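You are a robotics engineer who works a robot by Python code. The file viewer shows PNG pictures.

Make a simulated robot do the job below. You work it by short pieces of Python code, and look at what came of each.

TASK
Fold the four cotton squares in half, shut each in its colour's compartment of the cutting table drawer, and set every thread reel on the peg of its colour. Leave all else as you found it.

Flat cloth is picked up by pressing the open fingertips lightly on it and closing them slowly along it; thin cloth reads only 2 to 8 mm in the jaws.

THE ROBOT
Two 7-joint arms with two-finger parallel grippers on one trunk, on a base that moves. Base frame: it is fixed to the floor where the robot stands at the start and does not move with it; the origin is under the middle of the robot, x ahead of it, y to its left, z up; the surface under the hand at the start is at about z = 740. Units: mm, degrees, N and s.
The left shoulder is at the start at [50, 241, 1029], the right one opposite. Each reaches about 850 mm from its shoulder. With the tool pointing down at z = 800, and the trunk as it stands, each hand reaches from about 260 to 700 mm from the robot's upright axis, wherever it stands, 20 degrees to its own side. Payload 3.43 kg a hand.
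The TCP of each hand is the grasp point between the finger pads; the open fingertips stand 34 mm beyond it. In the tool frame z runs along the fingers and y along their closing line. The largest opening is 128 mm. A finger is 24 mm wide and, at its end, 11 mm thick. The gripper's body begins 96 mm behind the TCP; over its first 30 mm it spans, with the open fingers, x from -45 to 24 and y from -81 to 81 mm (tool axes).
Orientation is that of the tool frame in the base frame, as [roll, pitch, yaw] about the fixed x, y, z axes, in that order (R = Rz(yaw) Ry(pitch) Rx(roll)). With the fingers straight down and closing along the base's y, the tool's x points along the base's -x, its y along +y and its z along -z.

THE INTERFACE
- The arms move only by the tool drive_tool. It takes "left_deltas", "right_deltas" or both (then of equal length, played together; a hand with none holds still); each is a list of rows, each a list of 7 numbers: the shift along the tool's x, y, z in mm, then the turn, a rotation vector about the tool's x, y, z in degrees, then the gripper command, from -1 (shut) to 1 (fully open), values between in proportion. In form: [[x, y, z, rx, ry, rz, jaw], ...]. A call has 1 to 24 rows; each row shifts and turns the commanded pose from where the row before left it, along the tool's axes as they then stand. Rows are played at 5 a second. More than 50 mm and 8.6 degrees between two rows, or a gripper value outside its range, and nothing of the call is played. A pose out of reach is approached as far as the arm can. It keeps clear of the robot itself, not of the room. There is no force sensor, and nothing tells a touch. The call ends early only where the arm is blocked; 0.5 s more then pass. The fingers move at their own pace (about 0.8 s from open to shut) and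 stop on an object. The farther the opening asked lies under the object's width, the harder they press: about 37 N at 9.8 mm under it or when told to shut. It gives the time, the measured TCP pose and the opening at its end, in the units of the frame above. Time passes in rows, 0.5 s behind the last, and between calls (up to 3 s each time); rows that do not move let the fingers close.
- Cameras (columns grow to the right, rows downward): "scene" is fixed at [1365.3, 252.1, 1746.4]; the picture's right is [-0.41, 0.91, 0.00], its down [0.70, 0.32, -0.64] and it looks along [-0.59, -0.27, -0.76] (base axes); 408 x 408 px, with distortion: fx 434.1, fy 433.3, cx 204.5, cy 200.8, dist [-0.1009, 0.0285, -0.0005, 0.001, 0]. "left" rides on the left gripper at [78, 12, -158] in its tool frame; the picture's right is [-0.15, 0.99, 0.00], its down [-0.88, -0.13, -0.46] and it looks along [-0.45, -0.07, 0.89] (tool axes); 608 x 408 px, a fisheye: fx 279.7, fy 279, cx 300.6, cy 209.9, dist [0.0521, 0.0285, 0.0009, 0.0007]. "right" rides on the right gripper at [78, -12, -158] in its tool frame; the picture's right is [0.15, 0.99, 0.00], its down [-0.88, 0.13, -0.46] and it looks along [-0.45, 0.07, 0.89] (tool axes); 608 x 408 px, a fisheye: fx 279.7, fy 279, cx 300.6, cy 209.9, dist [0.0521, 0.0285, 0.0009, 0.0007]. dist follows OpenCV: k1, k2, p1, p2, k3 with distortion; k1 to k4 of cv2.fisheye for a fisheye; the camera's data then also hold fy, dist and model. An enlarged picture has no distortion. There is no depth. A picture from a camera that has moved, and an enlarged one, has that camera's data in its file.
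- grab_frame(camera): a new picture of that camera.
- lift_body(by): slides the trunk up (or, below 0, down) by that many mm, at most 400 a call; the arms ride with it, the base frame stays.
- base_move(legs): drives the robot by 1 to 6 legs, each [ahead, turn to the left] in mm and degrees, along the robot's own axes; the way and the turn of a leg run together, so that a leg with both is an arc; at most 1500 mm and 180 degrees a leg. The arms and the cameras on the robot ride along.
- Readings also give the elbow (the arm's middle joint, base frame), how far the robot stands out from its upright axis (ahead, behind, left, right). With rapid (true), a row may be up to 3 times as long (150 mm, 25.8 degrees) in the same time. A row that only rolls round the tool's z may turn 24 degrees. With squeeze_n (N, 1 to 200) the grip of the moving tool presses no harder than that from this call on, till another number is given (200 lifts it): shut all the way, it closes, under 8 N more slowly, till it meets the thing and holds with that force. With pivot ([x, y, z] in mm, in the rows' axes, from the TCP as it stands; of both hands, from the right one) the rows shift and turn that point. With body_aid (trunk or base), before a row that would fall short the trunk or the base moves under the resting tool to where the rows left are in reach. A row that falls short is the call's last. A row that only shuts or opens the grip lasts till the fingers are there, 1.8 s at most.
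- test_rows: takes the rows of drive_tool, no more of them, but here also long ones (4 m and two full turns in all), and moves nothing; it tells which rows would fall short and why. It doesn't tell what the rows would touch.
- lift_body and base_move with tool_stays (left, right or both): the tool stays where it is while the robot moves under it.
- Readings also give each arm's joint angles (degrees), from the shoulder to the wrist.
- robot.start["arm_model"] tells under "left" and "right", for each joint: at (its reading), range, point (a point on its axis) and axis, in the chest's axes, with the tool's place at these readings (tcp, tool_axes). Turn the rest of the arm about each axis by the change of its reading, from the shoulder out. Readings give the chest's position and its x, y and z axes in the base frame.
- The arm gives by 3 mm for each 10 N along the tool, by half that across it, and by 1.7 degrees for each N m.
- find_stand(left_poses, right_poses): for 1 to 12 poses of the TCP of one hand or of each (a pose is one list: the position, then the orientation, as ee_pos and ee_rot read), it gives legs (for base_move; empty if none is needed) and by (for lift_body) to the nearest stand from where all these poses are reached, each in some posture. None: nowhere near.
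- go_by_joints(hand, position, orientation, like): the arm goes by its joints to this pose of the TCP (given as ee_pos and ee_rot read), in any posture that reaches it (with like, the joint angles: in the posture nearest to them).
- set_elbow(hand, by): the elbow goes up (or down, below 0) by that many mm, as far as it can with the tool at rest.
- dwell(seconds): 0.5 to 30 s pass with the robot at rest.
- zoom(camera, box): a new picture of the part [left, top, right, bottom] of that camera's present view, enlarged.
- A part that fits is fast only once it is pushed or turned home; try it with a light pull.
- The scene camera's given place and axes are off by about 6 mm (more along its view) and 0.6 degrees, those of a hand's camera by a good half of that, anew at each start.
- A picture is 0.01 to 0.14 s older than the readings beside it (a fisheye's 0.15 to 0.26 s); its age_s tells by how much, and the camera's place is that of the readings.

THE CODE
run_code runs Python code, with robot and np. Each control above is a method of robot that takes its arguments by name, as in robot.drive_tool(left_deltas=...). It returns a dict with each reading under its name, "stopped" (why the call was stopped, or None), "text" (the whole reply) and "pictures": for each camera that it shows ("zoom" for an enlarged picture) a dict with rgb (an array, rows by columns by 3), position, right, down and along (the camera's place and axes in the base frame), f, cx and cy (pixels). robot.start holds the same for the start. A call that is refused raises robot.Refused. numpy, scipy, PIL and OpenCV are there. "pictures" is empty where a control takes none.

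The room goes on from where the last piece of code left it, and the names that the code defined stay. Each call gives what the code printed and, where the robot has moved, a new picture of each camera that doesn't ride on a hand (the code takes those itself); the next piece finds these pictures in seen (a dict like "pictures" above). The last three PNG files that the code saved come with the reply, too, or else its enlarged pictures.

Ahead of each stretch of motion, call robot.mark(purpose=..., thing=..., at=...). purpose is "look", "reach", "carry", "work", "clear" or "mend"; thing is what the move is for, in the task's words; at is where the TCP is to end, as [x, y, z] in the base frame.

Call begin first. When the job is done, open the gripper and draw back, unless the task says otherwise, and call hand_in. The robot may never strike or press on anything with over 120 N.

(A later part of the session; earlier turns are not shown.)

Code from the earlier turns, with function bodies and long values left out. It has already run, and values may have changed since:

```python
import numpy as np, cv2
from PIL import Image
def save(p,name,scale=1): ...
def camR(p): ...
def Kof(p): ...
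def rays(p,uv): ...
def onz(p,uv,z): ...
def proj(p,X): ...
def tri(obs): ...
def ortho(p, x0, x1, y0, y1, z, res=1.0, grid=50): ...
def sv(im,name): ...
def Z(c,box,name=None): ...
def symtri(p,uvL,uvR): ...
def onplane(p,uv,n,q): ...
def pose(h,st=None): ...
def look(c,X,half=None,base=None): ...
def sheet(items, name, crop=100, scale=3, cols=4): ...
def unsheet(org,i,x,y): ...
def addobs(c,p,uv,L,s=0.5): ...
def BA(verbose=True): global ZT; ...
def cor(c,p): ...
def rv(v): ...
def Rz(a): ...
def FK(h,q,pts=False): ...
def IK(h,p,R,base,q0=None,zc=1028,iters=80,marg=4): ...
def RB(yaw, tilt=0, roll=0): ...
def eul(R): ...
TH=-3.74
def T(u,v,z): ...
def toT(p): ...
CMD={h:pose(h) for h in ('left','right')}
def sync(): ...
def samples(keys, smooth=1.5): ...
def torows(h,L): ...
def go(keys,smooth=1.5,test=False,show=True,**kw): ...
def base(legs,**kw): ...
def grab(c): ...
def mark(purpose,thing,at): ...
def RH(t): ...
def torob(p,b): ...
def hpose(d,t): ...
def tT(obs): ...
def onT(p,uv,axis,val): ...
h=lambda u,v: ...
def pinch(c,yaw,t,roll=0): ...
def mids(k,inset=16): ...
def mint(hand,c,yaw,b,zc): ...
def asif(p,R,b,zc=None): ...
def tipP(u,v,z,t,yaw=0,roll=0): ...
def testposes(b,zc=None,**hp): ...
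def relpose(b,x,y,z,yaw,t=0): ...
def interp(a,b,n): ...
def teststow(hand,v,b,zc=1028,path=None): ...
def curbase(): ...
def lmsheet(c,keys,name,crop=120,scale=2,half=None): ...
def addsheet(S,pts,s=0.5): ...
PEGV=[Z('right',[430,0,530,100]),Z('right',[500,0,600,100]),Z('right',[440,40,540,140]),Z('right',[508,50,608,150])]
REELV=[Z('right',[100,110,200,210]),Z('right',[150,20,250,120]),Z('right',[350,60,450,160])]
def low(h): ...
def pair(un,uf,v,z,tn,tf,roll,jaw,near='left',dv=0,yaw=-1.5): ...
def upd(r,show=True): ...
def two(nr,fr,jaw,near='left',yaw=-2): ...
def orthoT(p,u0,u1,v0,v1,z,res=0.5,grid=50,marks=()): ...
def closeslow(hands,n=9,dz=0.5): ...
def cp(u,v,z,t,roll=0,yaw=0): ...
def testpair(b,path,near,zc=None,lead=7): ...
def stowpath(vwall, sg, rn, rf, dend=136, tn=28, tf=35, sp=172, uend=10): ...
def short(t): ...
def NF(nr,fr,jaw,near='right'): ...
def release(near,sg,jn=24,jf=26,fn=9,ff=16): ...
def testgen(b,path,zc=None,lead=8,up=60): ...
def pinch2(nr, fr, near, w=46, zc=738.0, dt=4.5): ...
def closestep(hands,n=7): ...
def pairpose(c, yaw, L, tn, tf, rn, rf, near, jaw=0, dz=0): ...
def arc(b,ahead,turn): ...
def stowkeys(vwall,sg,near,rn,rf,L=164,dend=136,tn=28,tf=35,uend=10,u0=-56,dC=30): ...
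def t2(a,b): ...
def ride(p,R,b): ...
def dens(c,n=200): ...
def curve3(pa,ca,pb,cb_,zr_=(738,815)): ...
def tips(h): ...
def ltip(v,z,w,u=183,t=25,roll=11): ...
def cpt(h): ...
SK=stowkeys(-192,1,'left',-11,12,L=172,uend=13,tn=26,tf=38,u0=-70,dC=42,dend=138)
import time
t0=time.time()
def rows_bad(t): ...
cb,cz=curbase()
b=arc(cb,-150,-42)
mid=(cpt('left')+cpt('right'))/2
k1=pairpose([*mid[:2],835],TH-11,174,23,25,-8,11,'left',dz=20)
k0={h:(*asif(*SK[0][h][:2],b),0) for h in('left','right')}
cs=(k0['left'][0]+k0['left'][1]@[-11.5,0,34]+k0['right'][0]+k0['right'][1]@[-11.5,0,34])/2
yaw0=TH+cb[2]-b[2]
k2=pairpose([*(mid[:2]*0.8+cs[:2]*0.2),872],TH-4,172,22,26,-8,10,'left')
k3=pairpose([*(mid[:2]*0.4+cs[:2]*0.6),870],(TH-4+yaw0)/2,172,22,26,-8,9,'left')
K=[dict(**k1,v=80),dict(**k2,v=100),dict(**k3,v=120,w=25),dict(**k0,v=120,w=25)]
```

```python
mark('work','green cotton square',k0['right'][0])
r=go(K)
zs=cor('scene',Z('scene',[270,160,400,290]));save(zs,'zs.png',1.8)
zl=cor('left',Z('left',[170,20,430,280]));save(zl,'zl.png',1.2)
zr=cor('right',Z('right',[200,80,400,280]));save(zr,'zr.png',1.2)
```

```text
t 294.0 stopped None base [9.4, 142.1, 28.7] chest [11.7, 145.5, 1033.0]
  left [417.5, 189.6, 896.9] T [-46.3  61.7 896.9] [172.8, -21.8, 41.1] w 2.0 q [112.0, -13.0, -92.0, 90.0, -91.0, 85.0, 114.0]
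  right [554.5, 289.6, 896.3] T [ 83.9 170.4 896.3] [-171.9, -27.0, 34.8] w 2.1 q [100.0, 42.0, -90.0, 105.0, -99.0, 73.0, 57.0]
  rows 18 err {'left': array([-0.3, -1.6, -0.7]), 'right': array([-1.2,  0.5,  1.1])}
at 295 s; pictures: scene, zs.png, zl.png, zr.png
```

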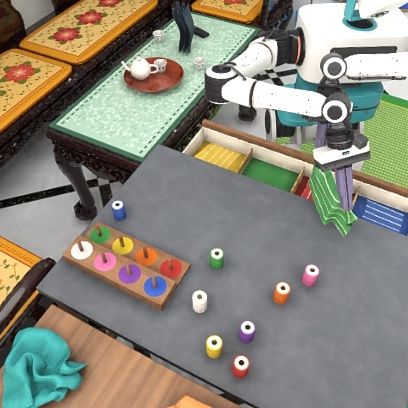

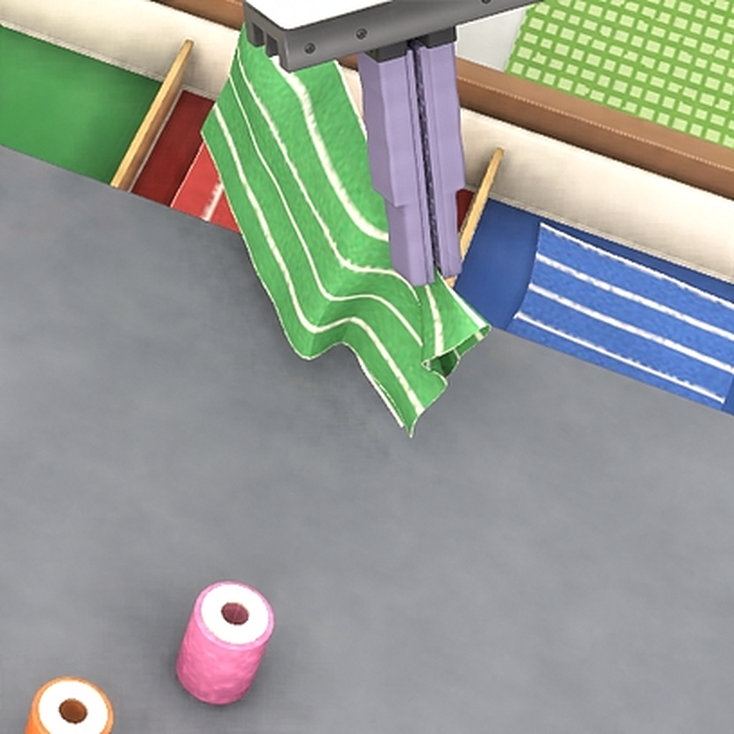

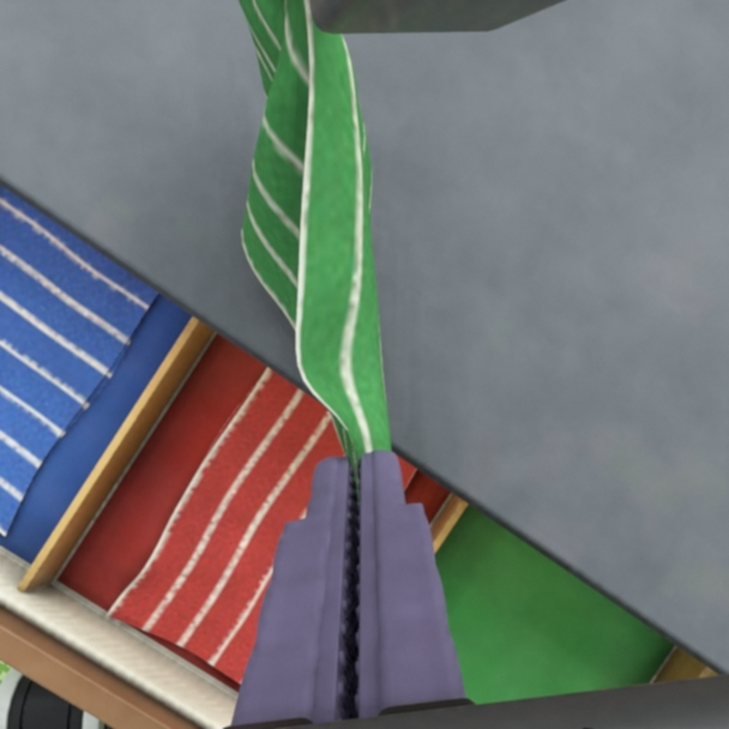

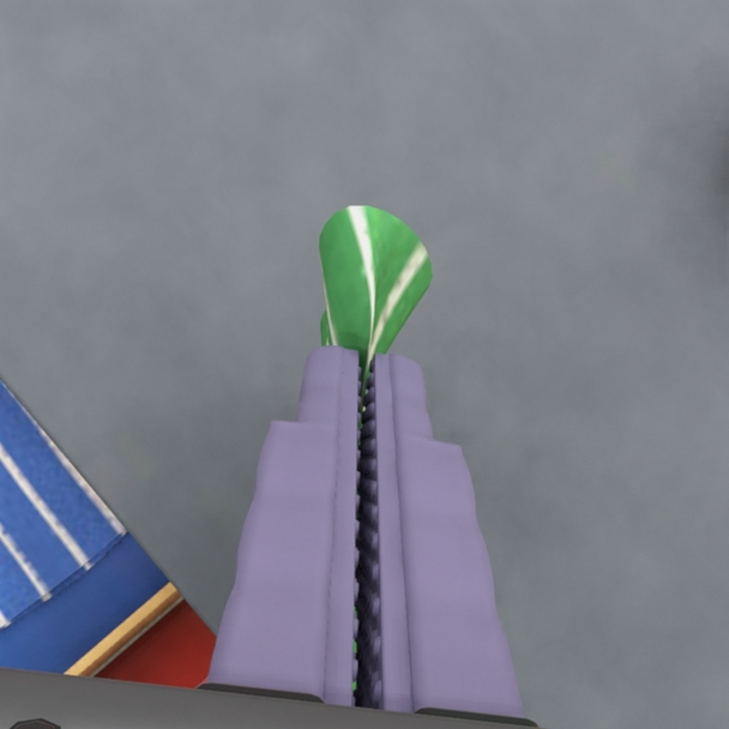

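```python
mark('carry','green cotton square',SK[0]['right'][0])
r=base([[-150,-42]])
print(toT(cpt('left')),toT(cpt('right')))
go(SK[1:],test=True)
zs=cor('scene',Z('scene',[190,90,320,220]));save(zs,'zs.png',1.8)
pl=grab('left');save(pl,'l.png',1.5)
```

```text
t 297.9 stopped None base [-131.8, 125.9, -13.5] chest [-131.8, 125.1, 1033.4]
  left [198.6, -114.1, 899.1] T [-244.9 -255.6  899.1] [172.5, -21.8, -1.4] w 2.0 q [112.0, -13.0, -92.0, 90.0, -91.0, 85.0, 114.0]
  right [366.4, -134.8, 896.6] T [ -76.2 -265.3  896.6] [-171.9, -26.9, -7.6] w 2.1 q [100.0, 42.0, -90.0, 104.0, -99.0, 73.0, 57.0]
[-242.9 -260.   863.5] [ -70.9 -260.9  861.4]
24 rows; every row is in reach
at 299 s; pictures: scene, zs.png, l.png
```

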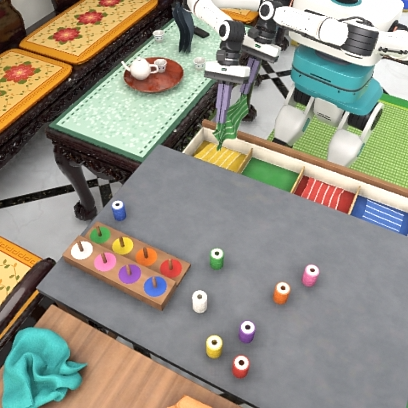

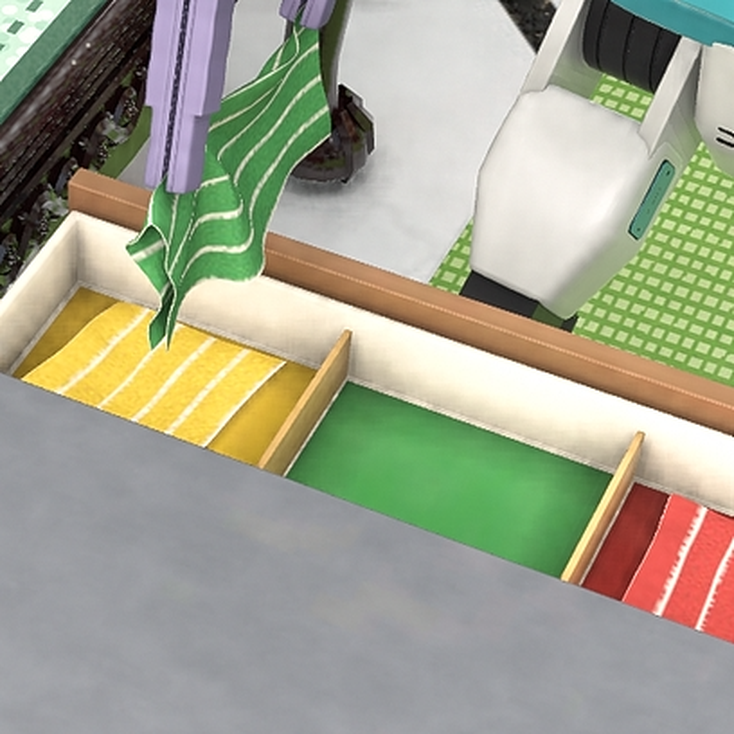

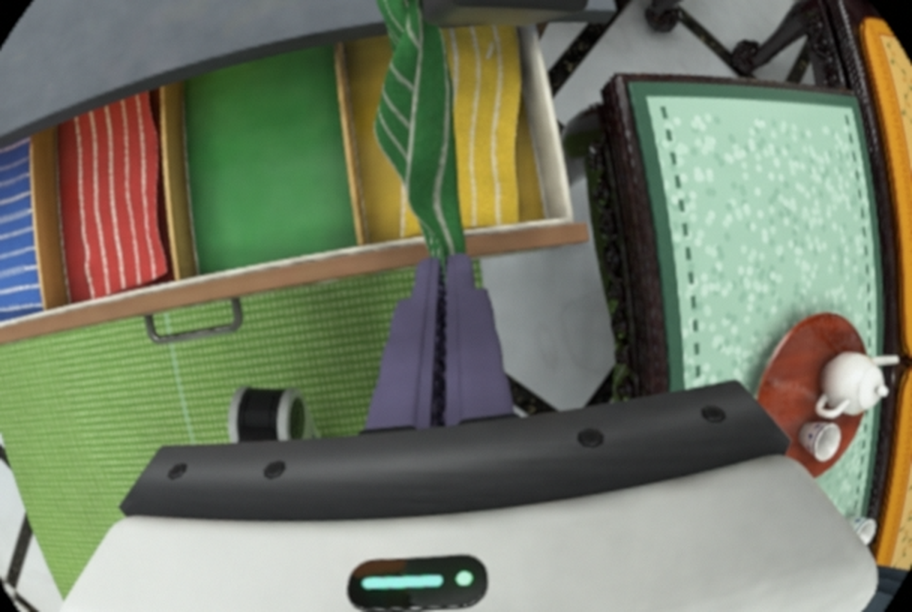

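```python
zl=cor('left',Z('left',[110,120,250,260]));save(zl,'zl.png',1.4)
Image.fromarray(orthoT(pl,-280,-130,-220,80,711,0.4,grid=10)).save('o.png')
```

```text
at 299 s; pictures: zl.png, o.png
```

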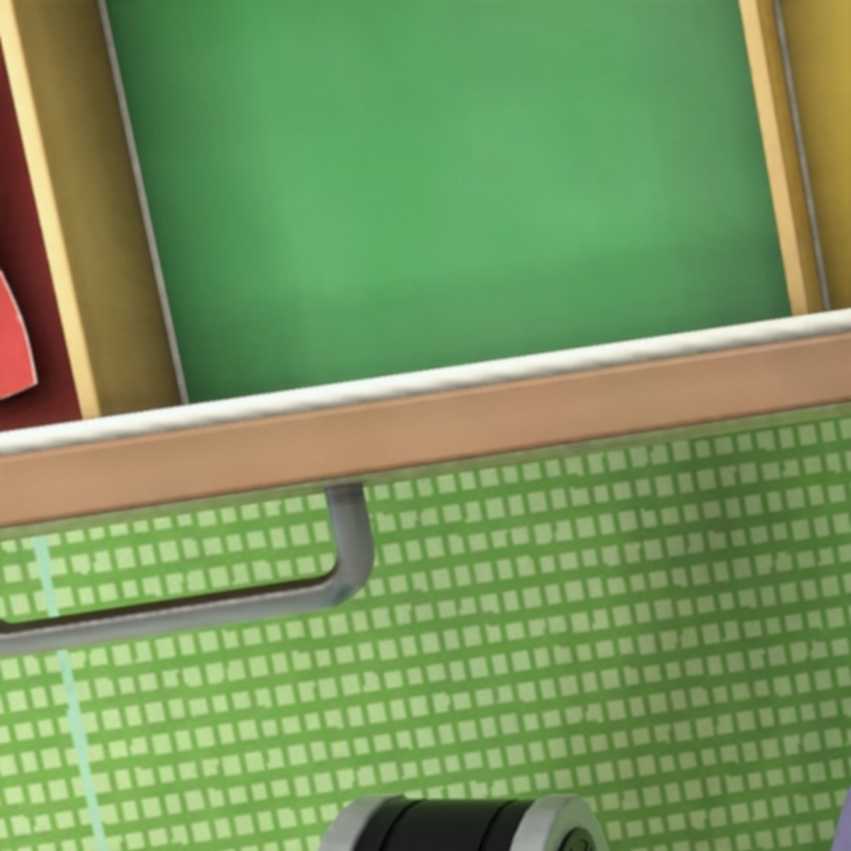

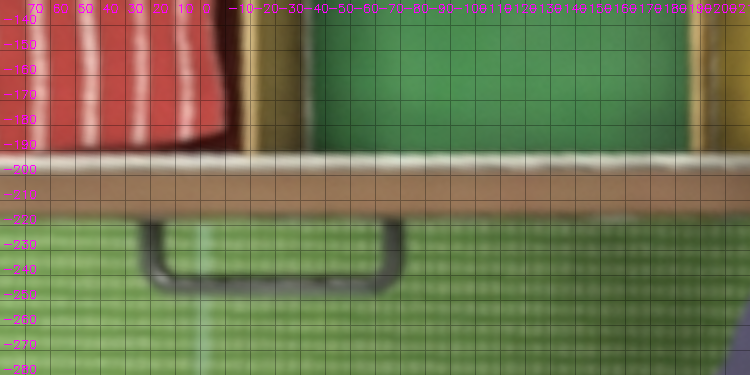

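```python
mark('carry','green cotton square',SK[-1]['right'][0])
r=go(SK[1:])
pl=grab('left');save(pl,'l.png',1.5)
zl=cor('left',Z('left',[220,0,470,250]));save(zl,'zl.png',1.3)
zs=cor('scene',Z('scene',[220,120,320,220]));save(zs,'zs.png',1.8)
```

```text
t 304.0 stopped None base [-132.0, 125.9, -13.5] chest [-132.2, 124.4, 1031.3]
  left [292.5, 89.9, 685.2] T [-164.6  -45.9  685.2] [168.0, -25.4, 1.5] w 2.0 q [94.0, 23.0, -123.0, 121.0, -135.0, 64.0, 127.0]
  right [457.3, 64.6, 682.9] T [  1.5 -60.4 682.9] [-164.9, -37.3, -13.0] w 2.1 q [75.0, 6.0, -100.0, 76.0, -140.0, 53.0, 85.0]
  rows 24 err {'left': array([-0.9,  1.3,  0.3]), 'right': array([0.5, 0.6, 1.8])}
at 304 s; pictures: scene, l.png, zl.png, zs.png
```

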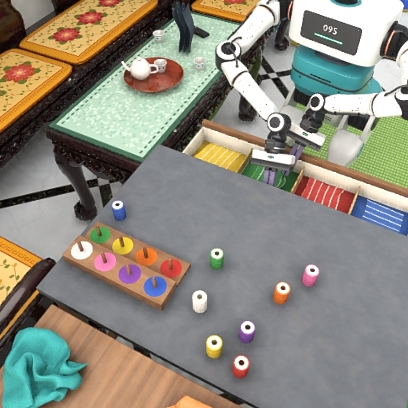

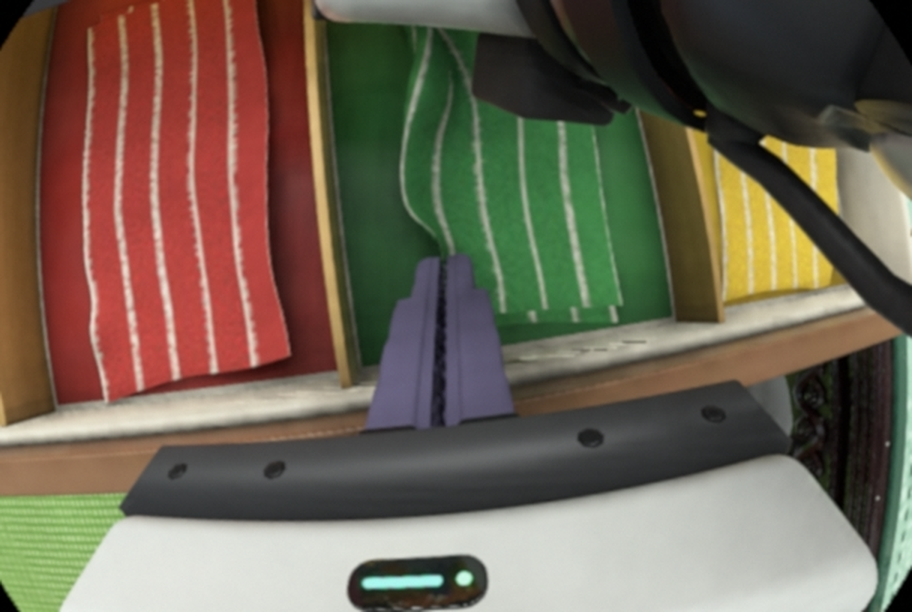

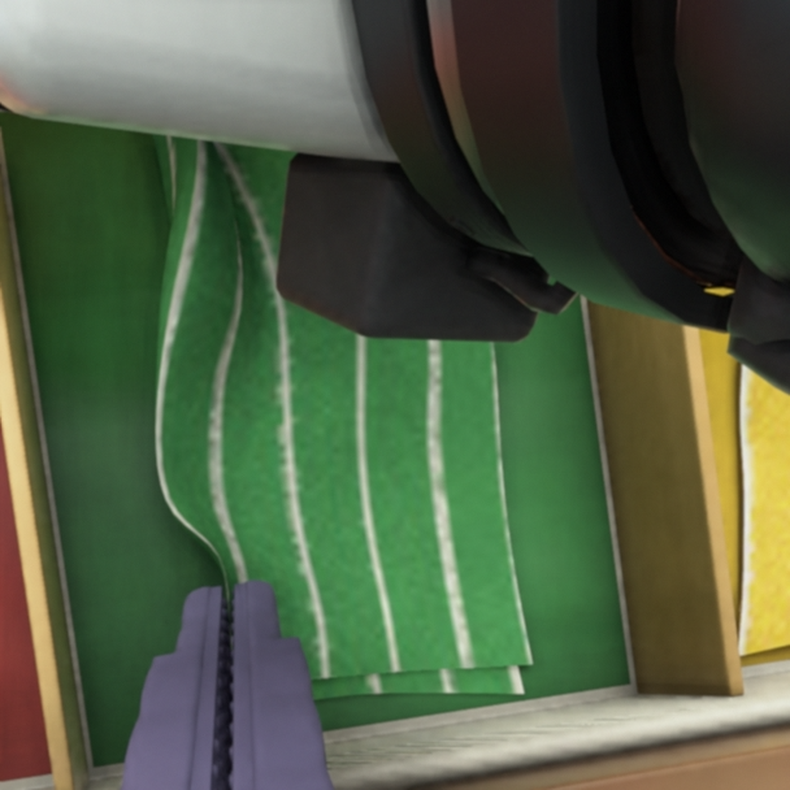

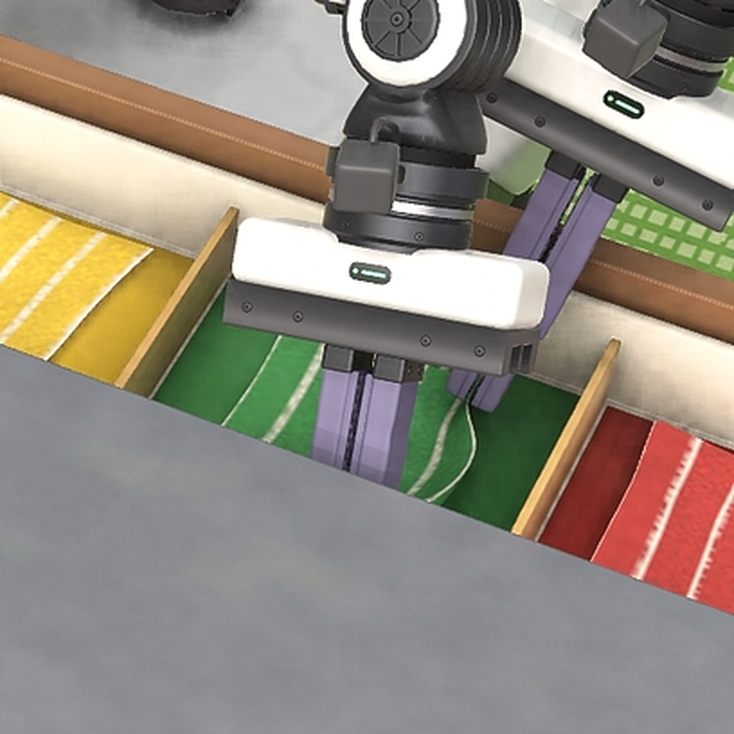

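```python
v=-54
K=release('left',1,24,26,fn=17,ff=14)+[dict(left=(*cp(-185,v+5,750,30,-8),24),right=(*cp(-30,v-65,780,32,10),26),v=120)]
go(K,test=True)
mark('clear','green cotton square',K[-1]['right'][0])
r=go(K)
pl=grab('left');save(pl,'l.png',1.5)
zl=cor('left',Z('left',[200,10,440,250]));save(zl,'zl.png',1.3)
Image.fromarray(orthoT(pl,-200,110,-400,200,640,0.6)).save('o.png')
```

```text
14 rows; every row is in reach
t 307.8 stopped None base [-132.0, 125.9, -13.5] chest [-132.0, 124.4, 1031.0]
  left [264.3, 94.8, 784.0] T [-193.   -42.9  784. ] [170.5, -29.6, 1.2] w 24.1 q [107.0, 21.0, -115.0, 132.0, -121.0, 76.0, 130.0]
  right [411.7, 4.1, 812.6] T [ -40.  -123.8  812.6] [-168.3, -31.3, -9.6] w 26.0 q [90.0, 21.0, -93.0, 96.0, -118.0, 67.0, 75.0]
  rows 14 err {'left': array([-0.9,  1.3, -0.9]), 'right': array([-1.7,  1.4, -1.8])}
at 308 s; pictures: scene, l.png, zl.png, o.png
```

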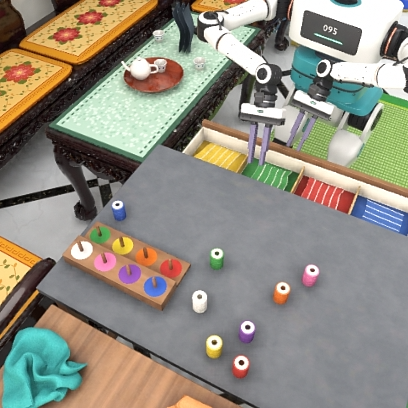

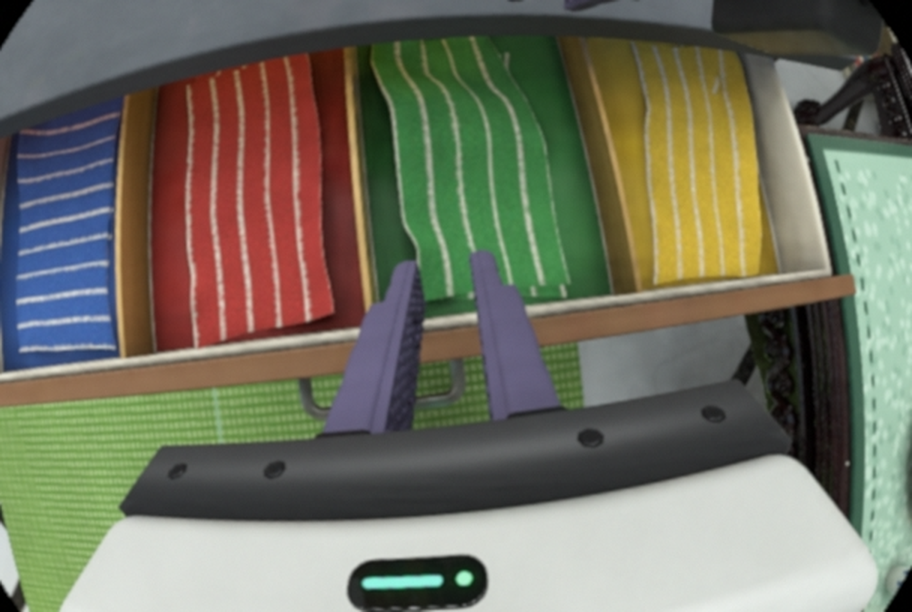

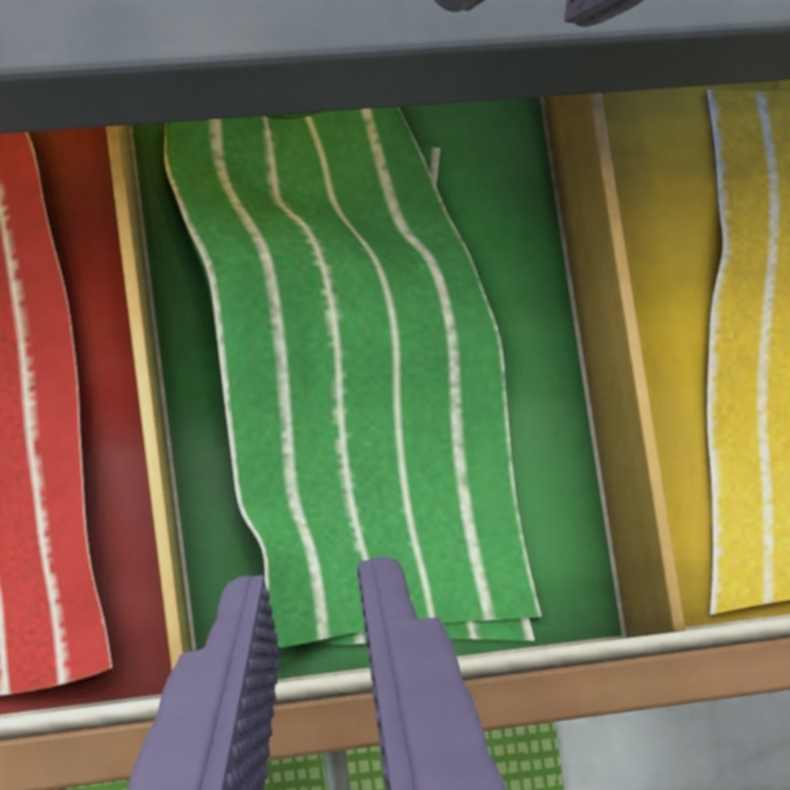

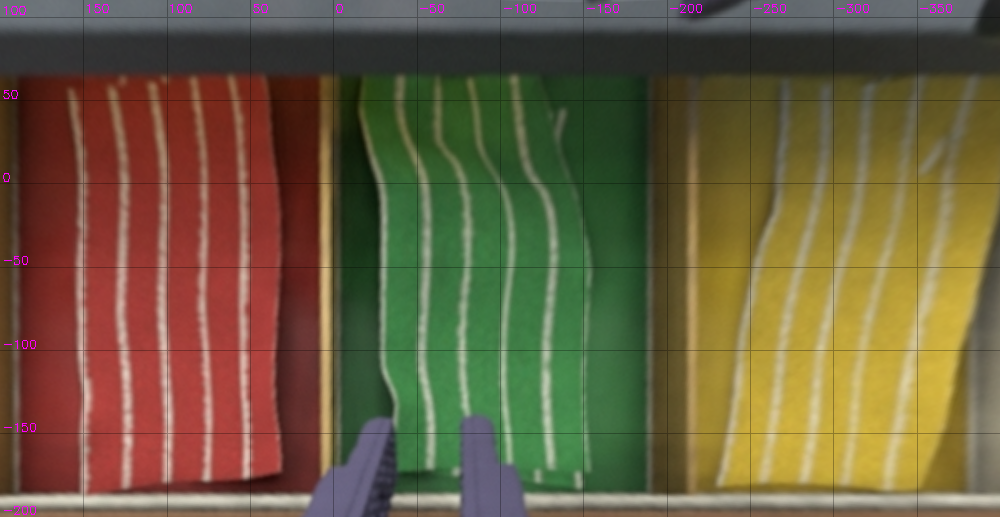

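```python
zg=cor('left',Z('left',[235,0,365,130]));
im=np.clip((zg['rgb']/255.)**0.7*255*1.2,0,255).astype(np.uint8);Image.fromarray(im).resize((900,900),Image.LANCZOS).save('zg.png')
zy=cor('left',Z('left',[400,0,530,130]));
im=np.clip((zy['rgb']/255.)**0.8*255*1.1,0,255).astype(np.uint8);Image.fromarray(im).resize((900,900),Image.LANCZOS).save('zy.png')
pr=grab('right');save(pr,'r.png',1.5)
```

```text
at 308 s; pictures: zg.png, zy.png, r.png
```

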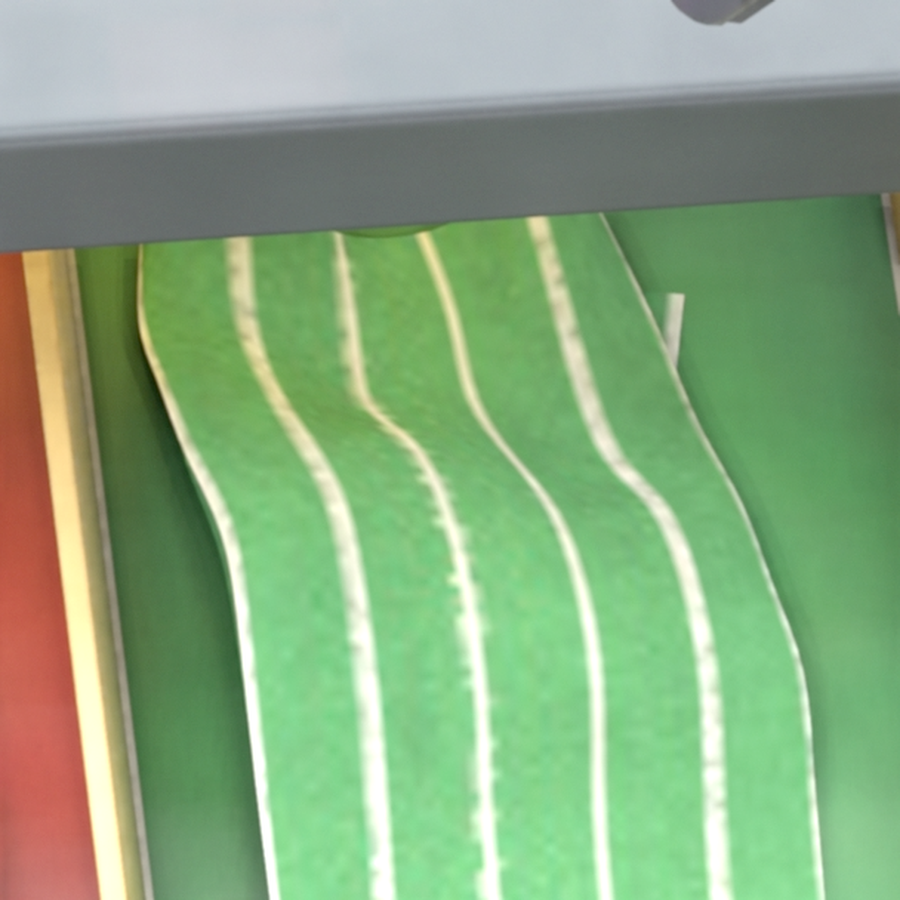

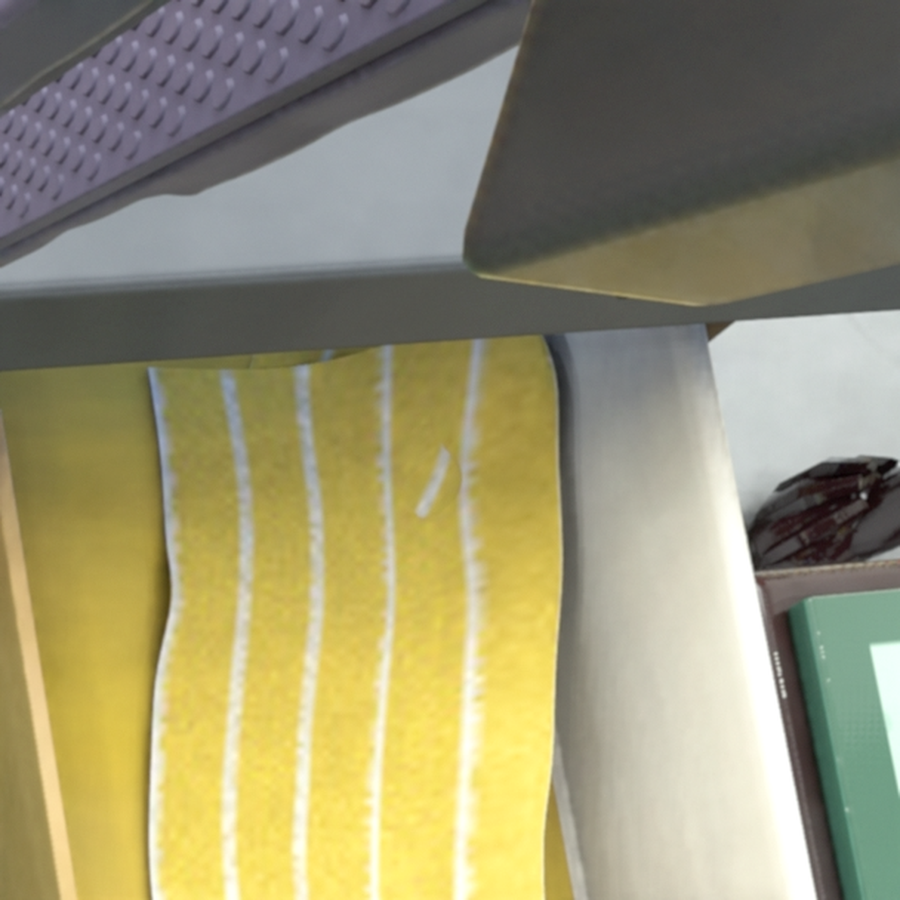

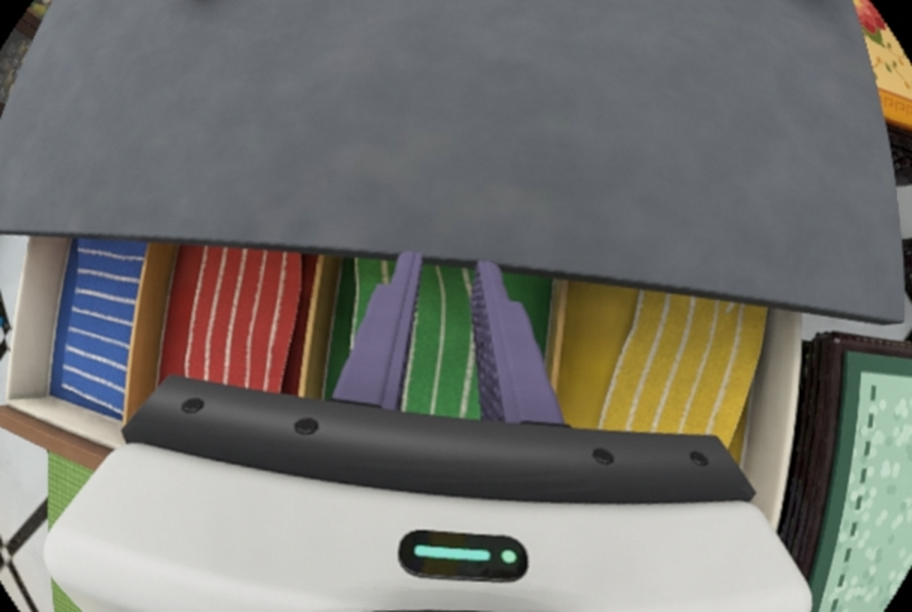

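```python
for uu,vv,zz,t,ro,yw in [(-255,-20,735,44,-8,0),(-255,0,725,48,-8,0),(-262,10,725,50,0,-15),(-262,10,725,50,0,-25),(-262,10,700,50,0,-25),(-265,10,645,45,0,-20),(-265,10,645,35,0,-10),(-265,10,645,30,0,0)]:
    k=cp(uu,vv,zz,t,ro,yw);p,R=k;cam=toT(p+R@[78,12,-158])
    print((uu,vv,zz,t,ro,yw),cam.round(0),short(robot.test_rows(left_deltas=torows('left',[(*x,0) for x in interp(CMD['left'],k,8)]))['text']))
```

```text
(-255, -20, 735, 44, -8, 0) [-324.   -4.  935.] left : row 6, 7, 8 (row 6: the arm would meet the robot's body
(-255, 0, 725, 48, -8, 0) [-338.   15.  920.] left : row 6, 7, 8 (row 6: joint 4 at its end (1 is at the shoulder)
(-262, 10, 725, 50, 0, -15) [-352.   22.  917.] left : row 4, 5, 6, 7, 8 (row 4: joint 4 at its end (1 is at the shoulder)
(-262, 10, 725, 50, 0, -25) [-348.   37.  917.] left : row 4, 5, 6, 7, 8 (row 4: joint 4 at its end (1 is at the shoulder)
(-262, 10, 700, 50, 0, -25) [-348.   37.  892.] left : row 4, 5, 6, 7, 8 (row 4: joint 4 at its end (1 is at the shoulder)
(-265, 10, 645, 45, 0, -20) [-337.   24.  844.] left : row 6, 7, 8 (row 6: the arm would meet the robot's body
(-265, 10, 645, 35, 0, -10) [-303.    5.  854.] left : row 8 (row 8: the arm would meet the robot's body
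(-265, 10, 645, 30, 0, 0) [-283.   -2.  856.] ok
at 308 s; pictures: scene
```

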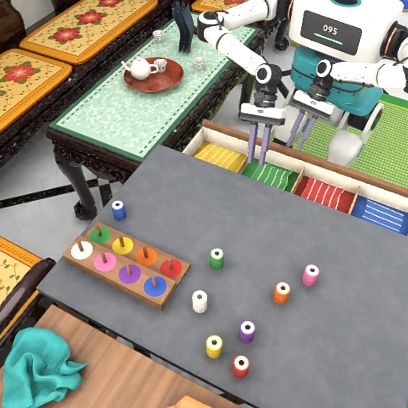

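```python
for uu,vv,zz,t,ro,yw in [(-215,-45,724,38,-8,0),(-215,-35,724,40,-8,0),(-210,-35,724,42,-8,0),(-205,-30,724,44,-10,0),(-205,-30,724,44,-10,-10),(-220,-20,724,40,-10,-10),(-225,-10,724,40,-14,-10)]:
    k=cp(uu,vv,zz,t,ro,yw);p,R=k;cam=toT(p+R@[78,12,-158])
    lim=(715-640)*(-cam[0])/(cam[2]-715)
    q=dict(pl);M=R@pose('left')[1].T;q['position']=p+M@(np.array(pl['position'])-pose('left')[0])
    for a in('right','down','along'): q[a]=M@np.array(pl[a])
    print((uu,vv,zz,t,ro,yw),cam.round(0),round(lim),proj(q,np.array([T(80,-128,640),T(80,-290,640)])).round(0).tolist(),short(robot.test_rows(left_deltas=torows('left',[(*x,0) for x in interp(CMD['left'],k,8)]))['text']))
```

```text
(-215, -45, 724, 38, -8, 0) [-263.  -28.  930.] 92 [[329.0, 15.0], [427.0, 20.0]] ok
(-215, -35, 724, 40, -8, 0) [-270.  -18.  928.] 95 [[336.0, 22.0], [432.0, 27.0]] ok
(-210, -35, 724, 42, -8, 0) [-272.  -19.  926.] 97 [[337.0, 31.0], [432.0, 35.0]] ok
(-205, -30, 724, 44, -10, 0) [-274.   -7.  923.] 99 [[339.0, 41.0], [431.0, 48.0]] ok
(-205, -30, 724, 44, -10, -10) [-269.    5.  923.] 97 [[305.0, 35.0], [396.0, 29.0]] ok
(-220, -20, 724, 40, -10, -10) [-270.   13.  928.] 95 [[306.0, 16.0], [398.0, 10.0]] left : row 7, 8 (row 7: joint 4 at its end (1 is at the shoulder)
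(-225, -10, 724, 40, -14, -10) [-272.   37.  925.] 97 [[308.0, 15.0], [395.0, 15.0]] left : row 6, 7, 8 (row 6: joint 4 at its end (1 is at the shoulder)
at 308 s; pictures: scene
```

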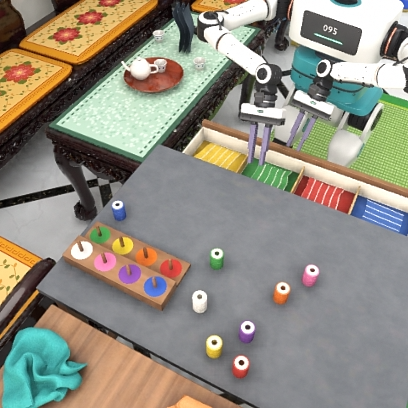

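```python
k=cp(-215,-35,724,40,-8,0)
mark('reach','drawer',k[0])
r=go([dict(left=(*k,0),v=80)])
pl=grab('left');save(pl,'l.png',1.5)
zg=cor('left',Z('left',[235,0,365,130]));
def gam(a,g=0.75,k=1.15): return np.clip((a/255.)**g*255*k,0,255).astype(np.uint8)
zy=cor('left',Z('left',[380,0,510,130]));
a=gam(orthoT(zg,-40,110,-200,0,641,0.3,grid=20));b_=gam(orthoT(zy,-40,110,-400,-200,641,0.3,grid=20))
Image.fromarray(np.hstack([a,b_])).save('o.png')
Image.fromarray(np.hstack([gam(zg['rgb']),gam(zy['rgb'])])).save('z.png')
```

```text
t 309.1 stopped None base [-131.9, 125.9, -13.5] chest [-132.4, 125.2, 1029.4]
  left [230.4, 110.0, 756.4] T [-227.8  -29.9  756.4] [169.2, -39.6, 3.3] w 0.1 q [101.0, 11.0, -123.0, 140.0, -137.0, 91.0, 150.0]
  right [413.4, 3.7, 813.1] T [ -38.3 -124.1  813.1] [-168.3, -31.3, -9.8] w 26.0 q [90.0, 21.0, -93.0, 96.0, -118.0, 67.0, 75.0]
  rows 5 err {'left': array([ 0.2,  0.4, -0.7])}
at 309 s; pictures: scene, l.png, o.png, z.png
```

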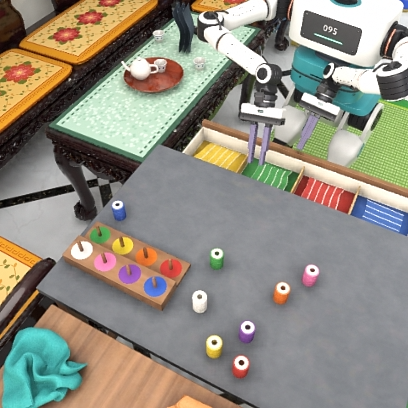

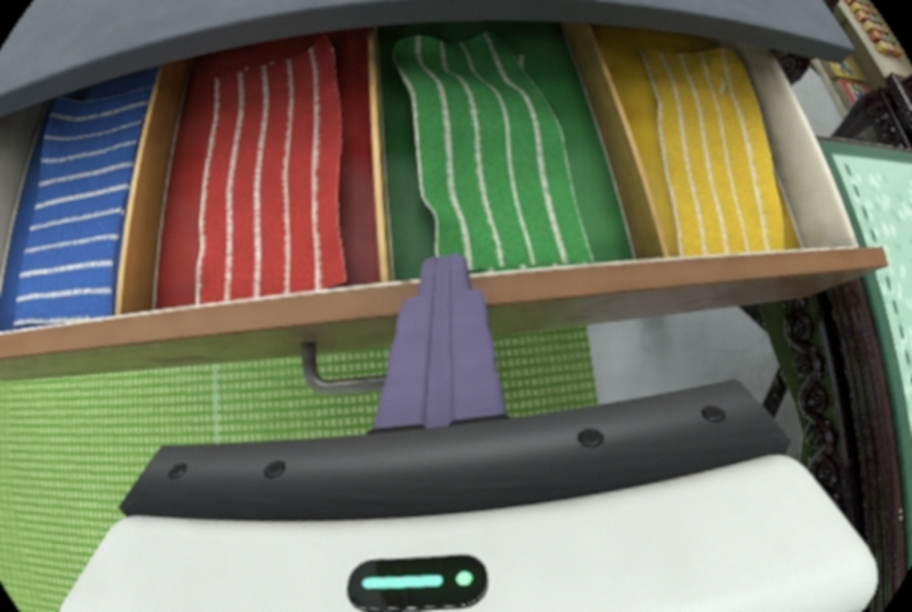

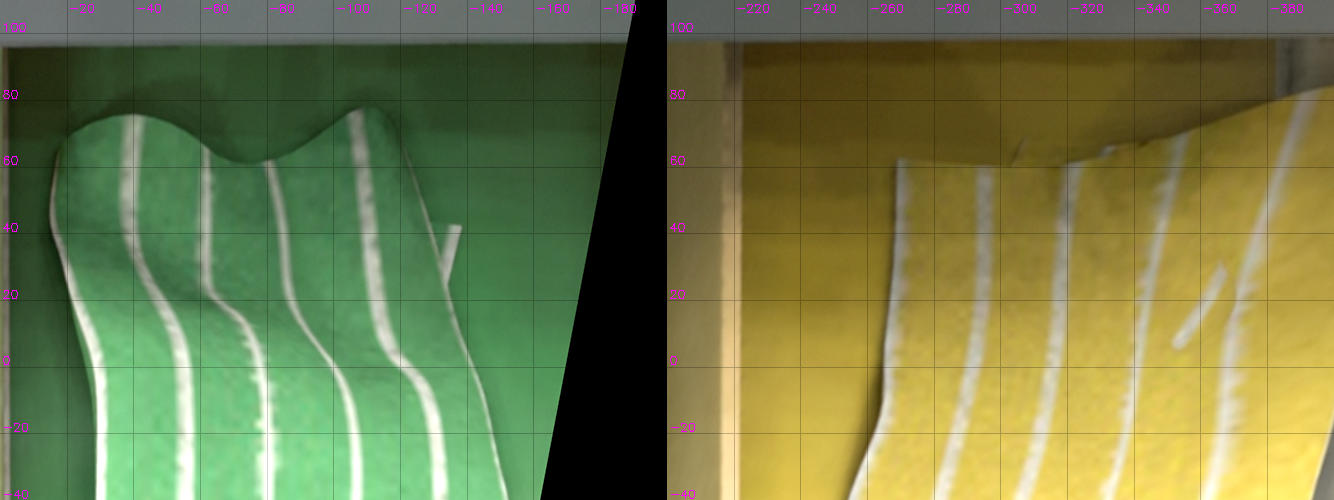

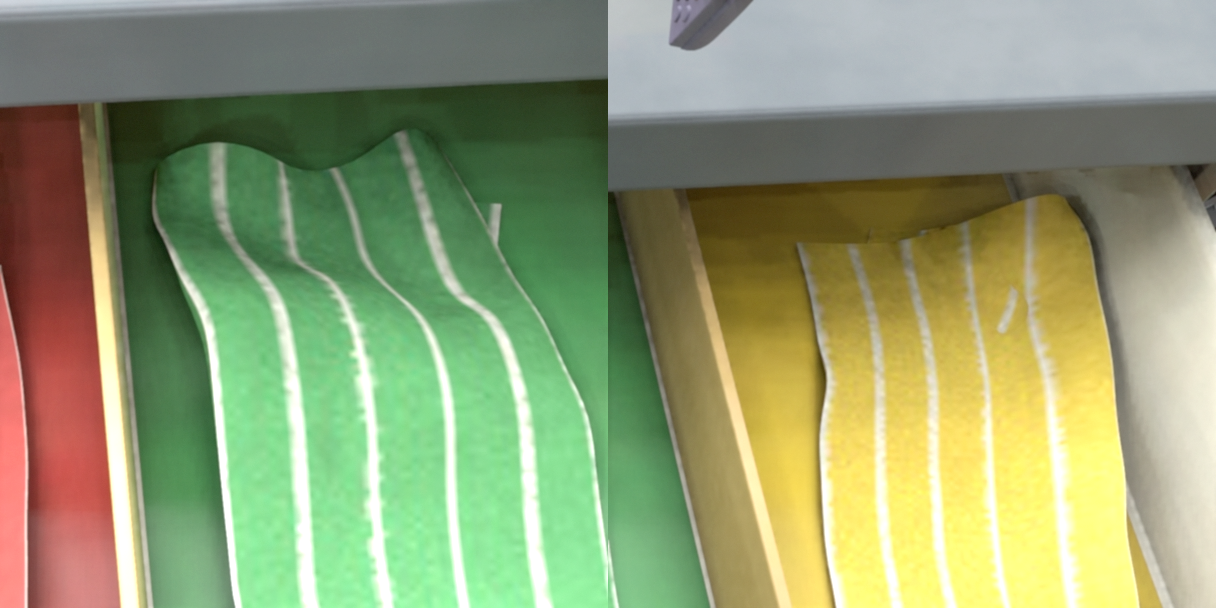

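```python
zy=cor('left',Z('left',[425,10,485,70]));zg=cor('left',Z('left',[310,5,370,65]))
a=gam(orthoT(zg,10,90,-170,-90,640,0.15,grid=10),0.6,1.3);b_=gam(orthoT(zy,10,90,-350,-260,640,0.15,grid=10),0.7,1.4)
Image.fromarray(np.hstack([a,b_])).save('o.png')
Image.fromarray(np.hstack([gam(zg['rgb'],0.7,1.3),gam(zy['rgb'],0.8,1.5)])).save('z.png')
```

```text
at 309 s; pictures: o.png, z.png
```

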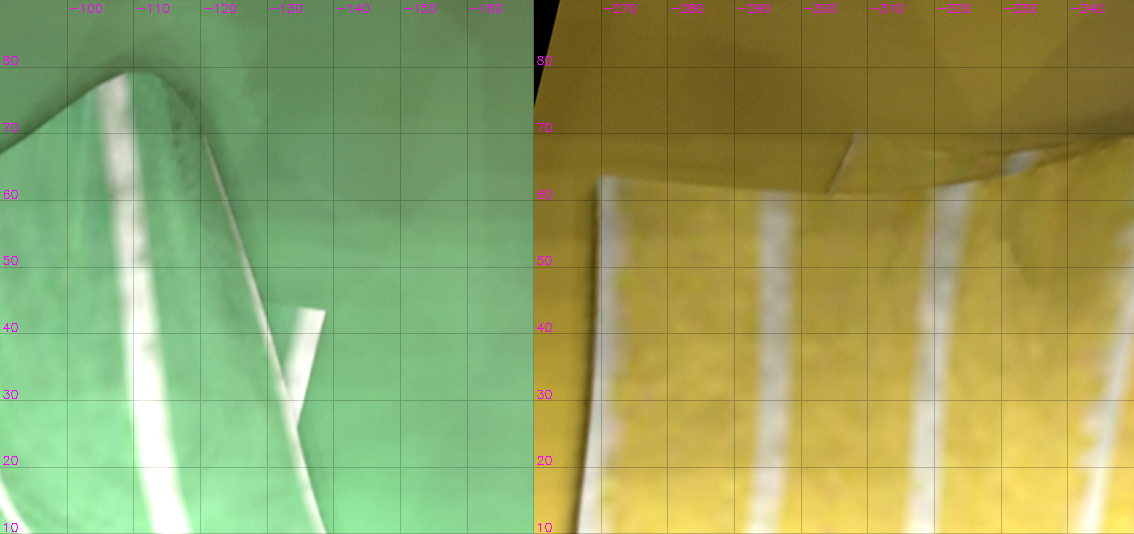

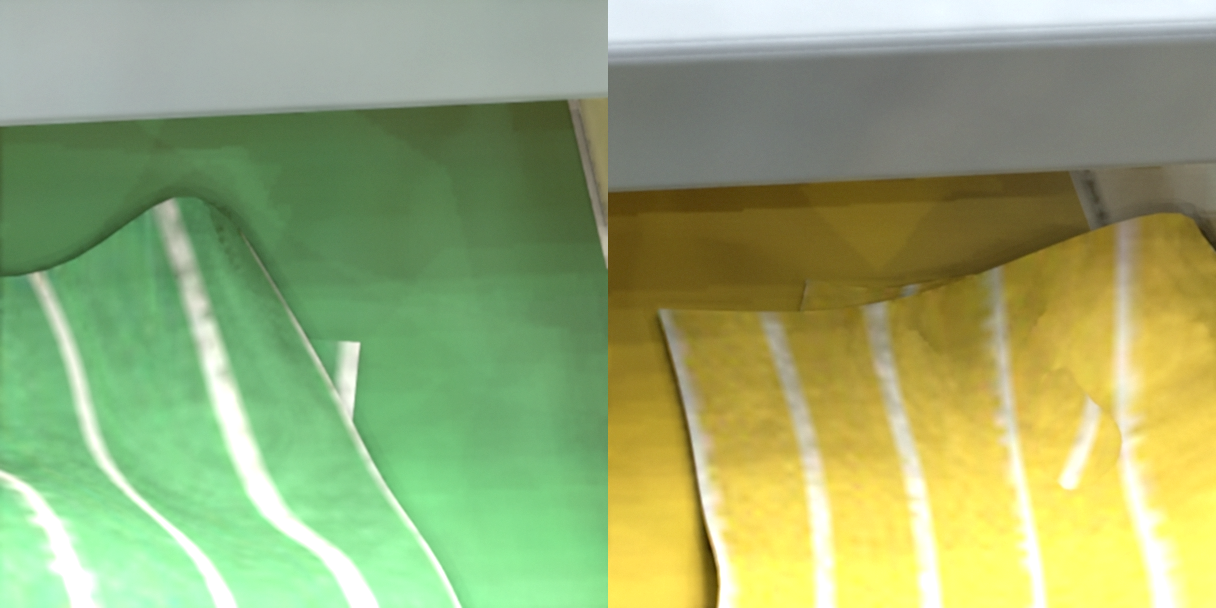

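```python
print(len(PEGV),len(REELV),[ (toT(p['position']).round(0)) for p in PEGV+REELV])
SP=[cor('scene',Z('scene',b_)) for b_ in ([60,210,130,280],[125,245,195,315])]
Image.fromarray(np.hstack([np.array(Image.fromarray(p['rgb']).resize((816,816),Image.LANCZOS)) for p in SP])).save('sp.png')
Image.fromarray(np.vstack([np.hstack([p['rgb'] for p in PEGV[:2]]),np.hstack([p['rgb'] for p in PEGV[2:4]])])).save('pv.png')
```

```text
4 3 [array([ 261.,   24., 1016.]), array([ 261.,   24., 1016.]), array([ 261.,   24., 1016.]), array([ 261.,   24., 1016.]), array([ 261.,   24., 1016.]), array([ 261.,   24., 1016.]), array([ 261.,   24., 1016.])]
at 309 s; pictures: sp.png, pv.png
```

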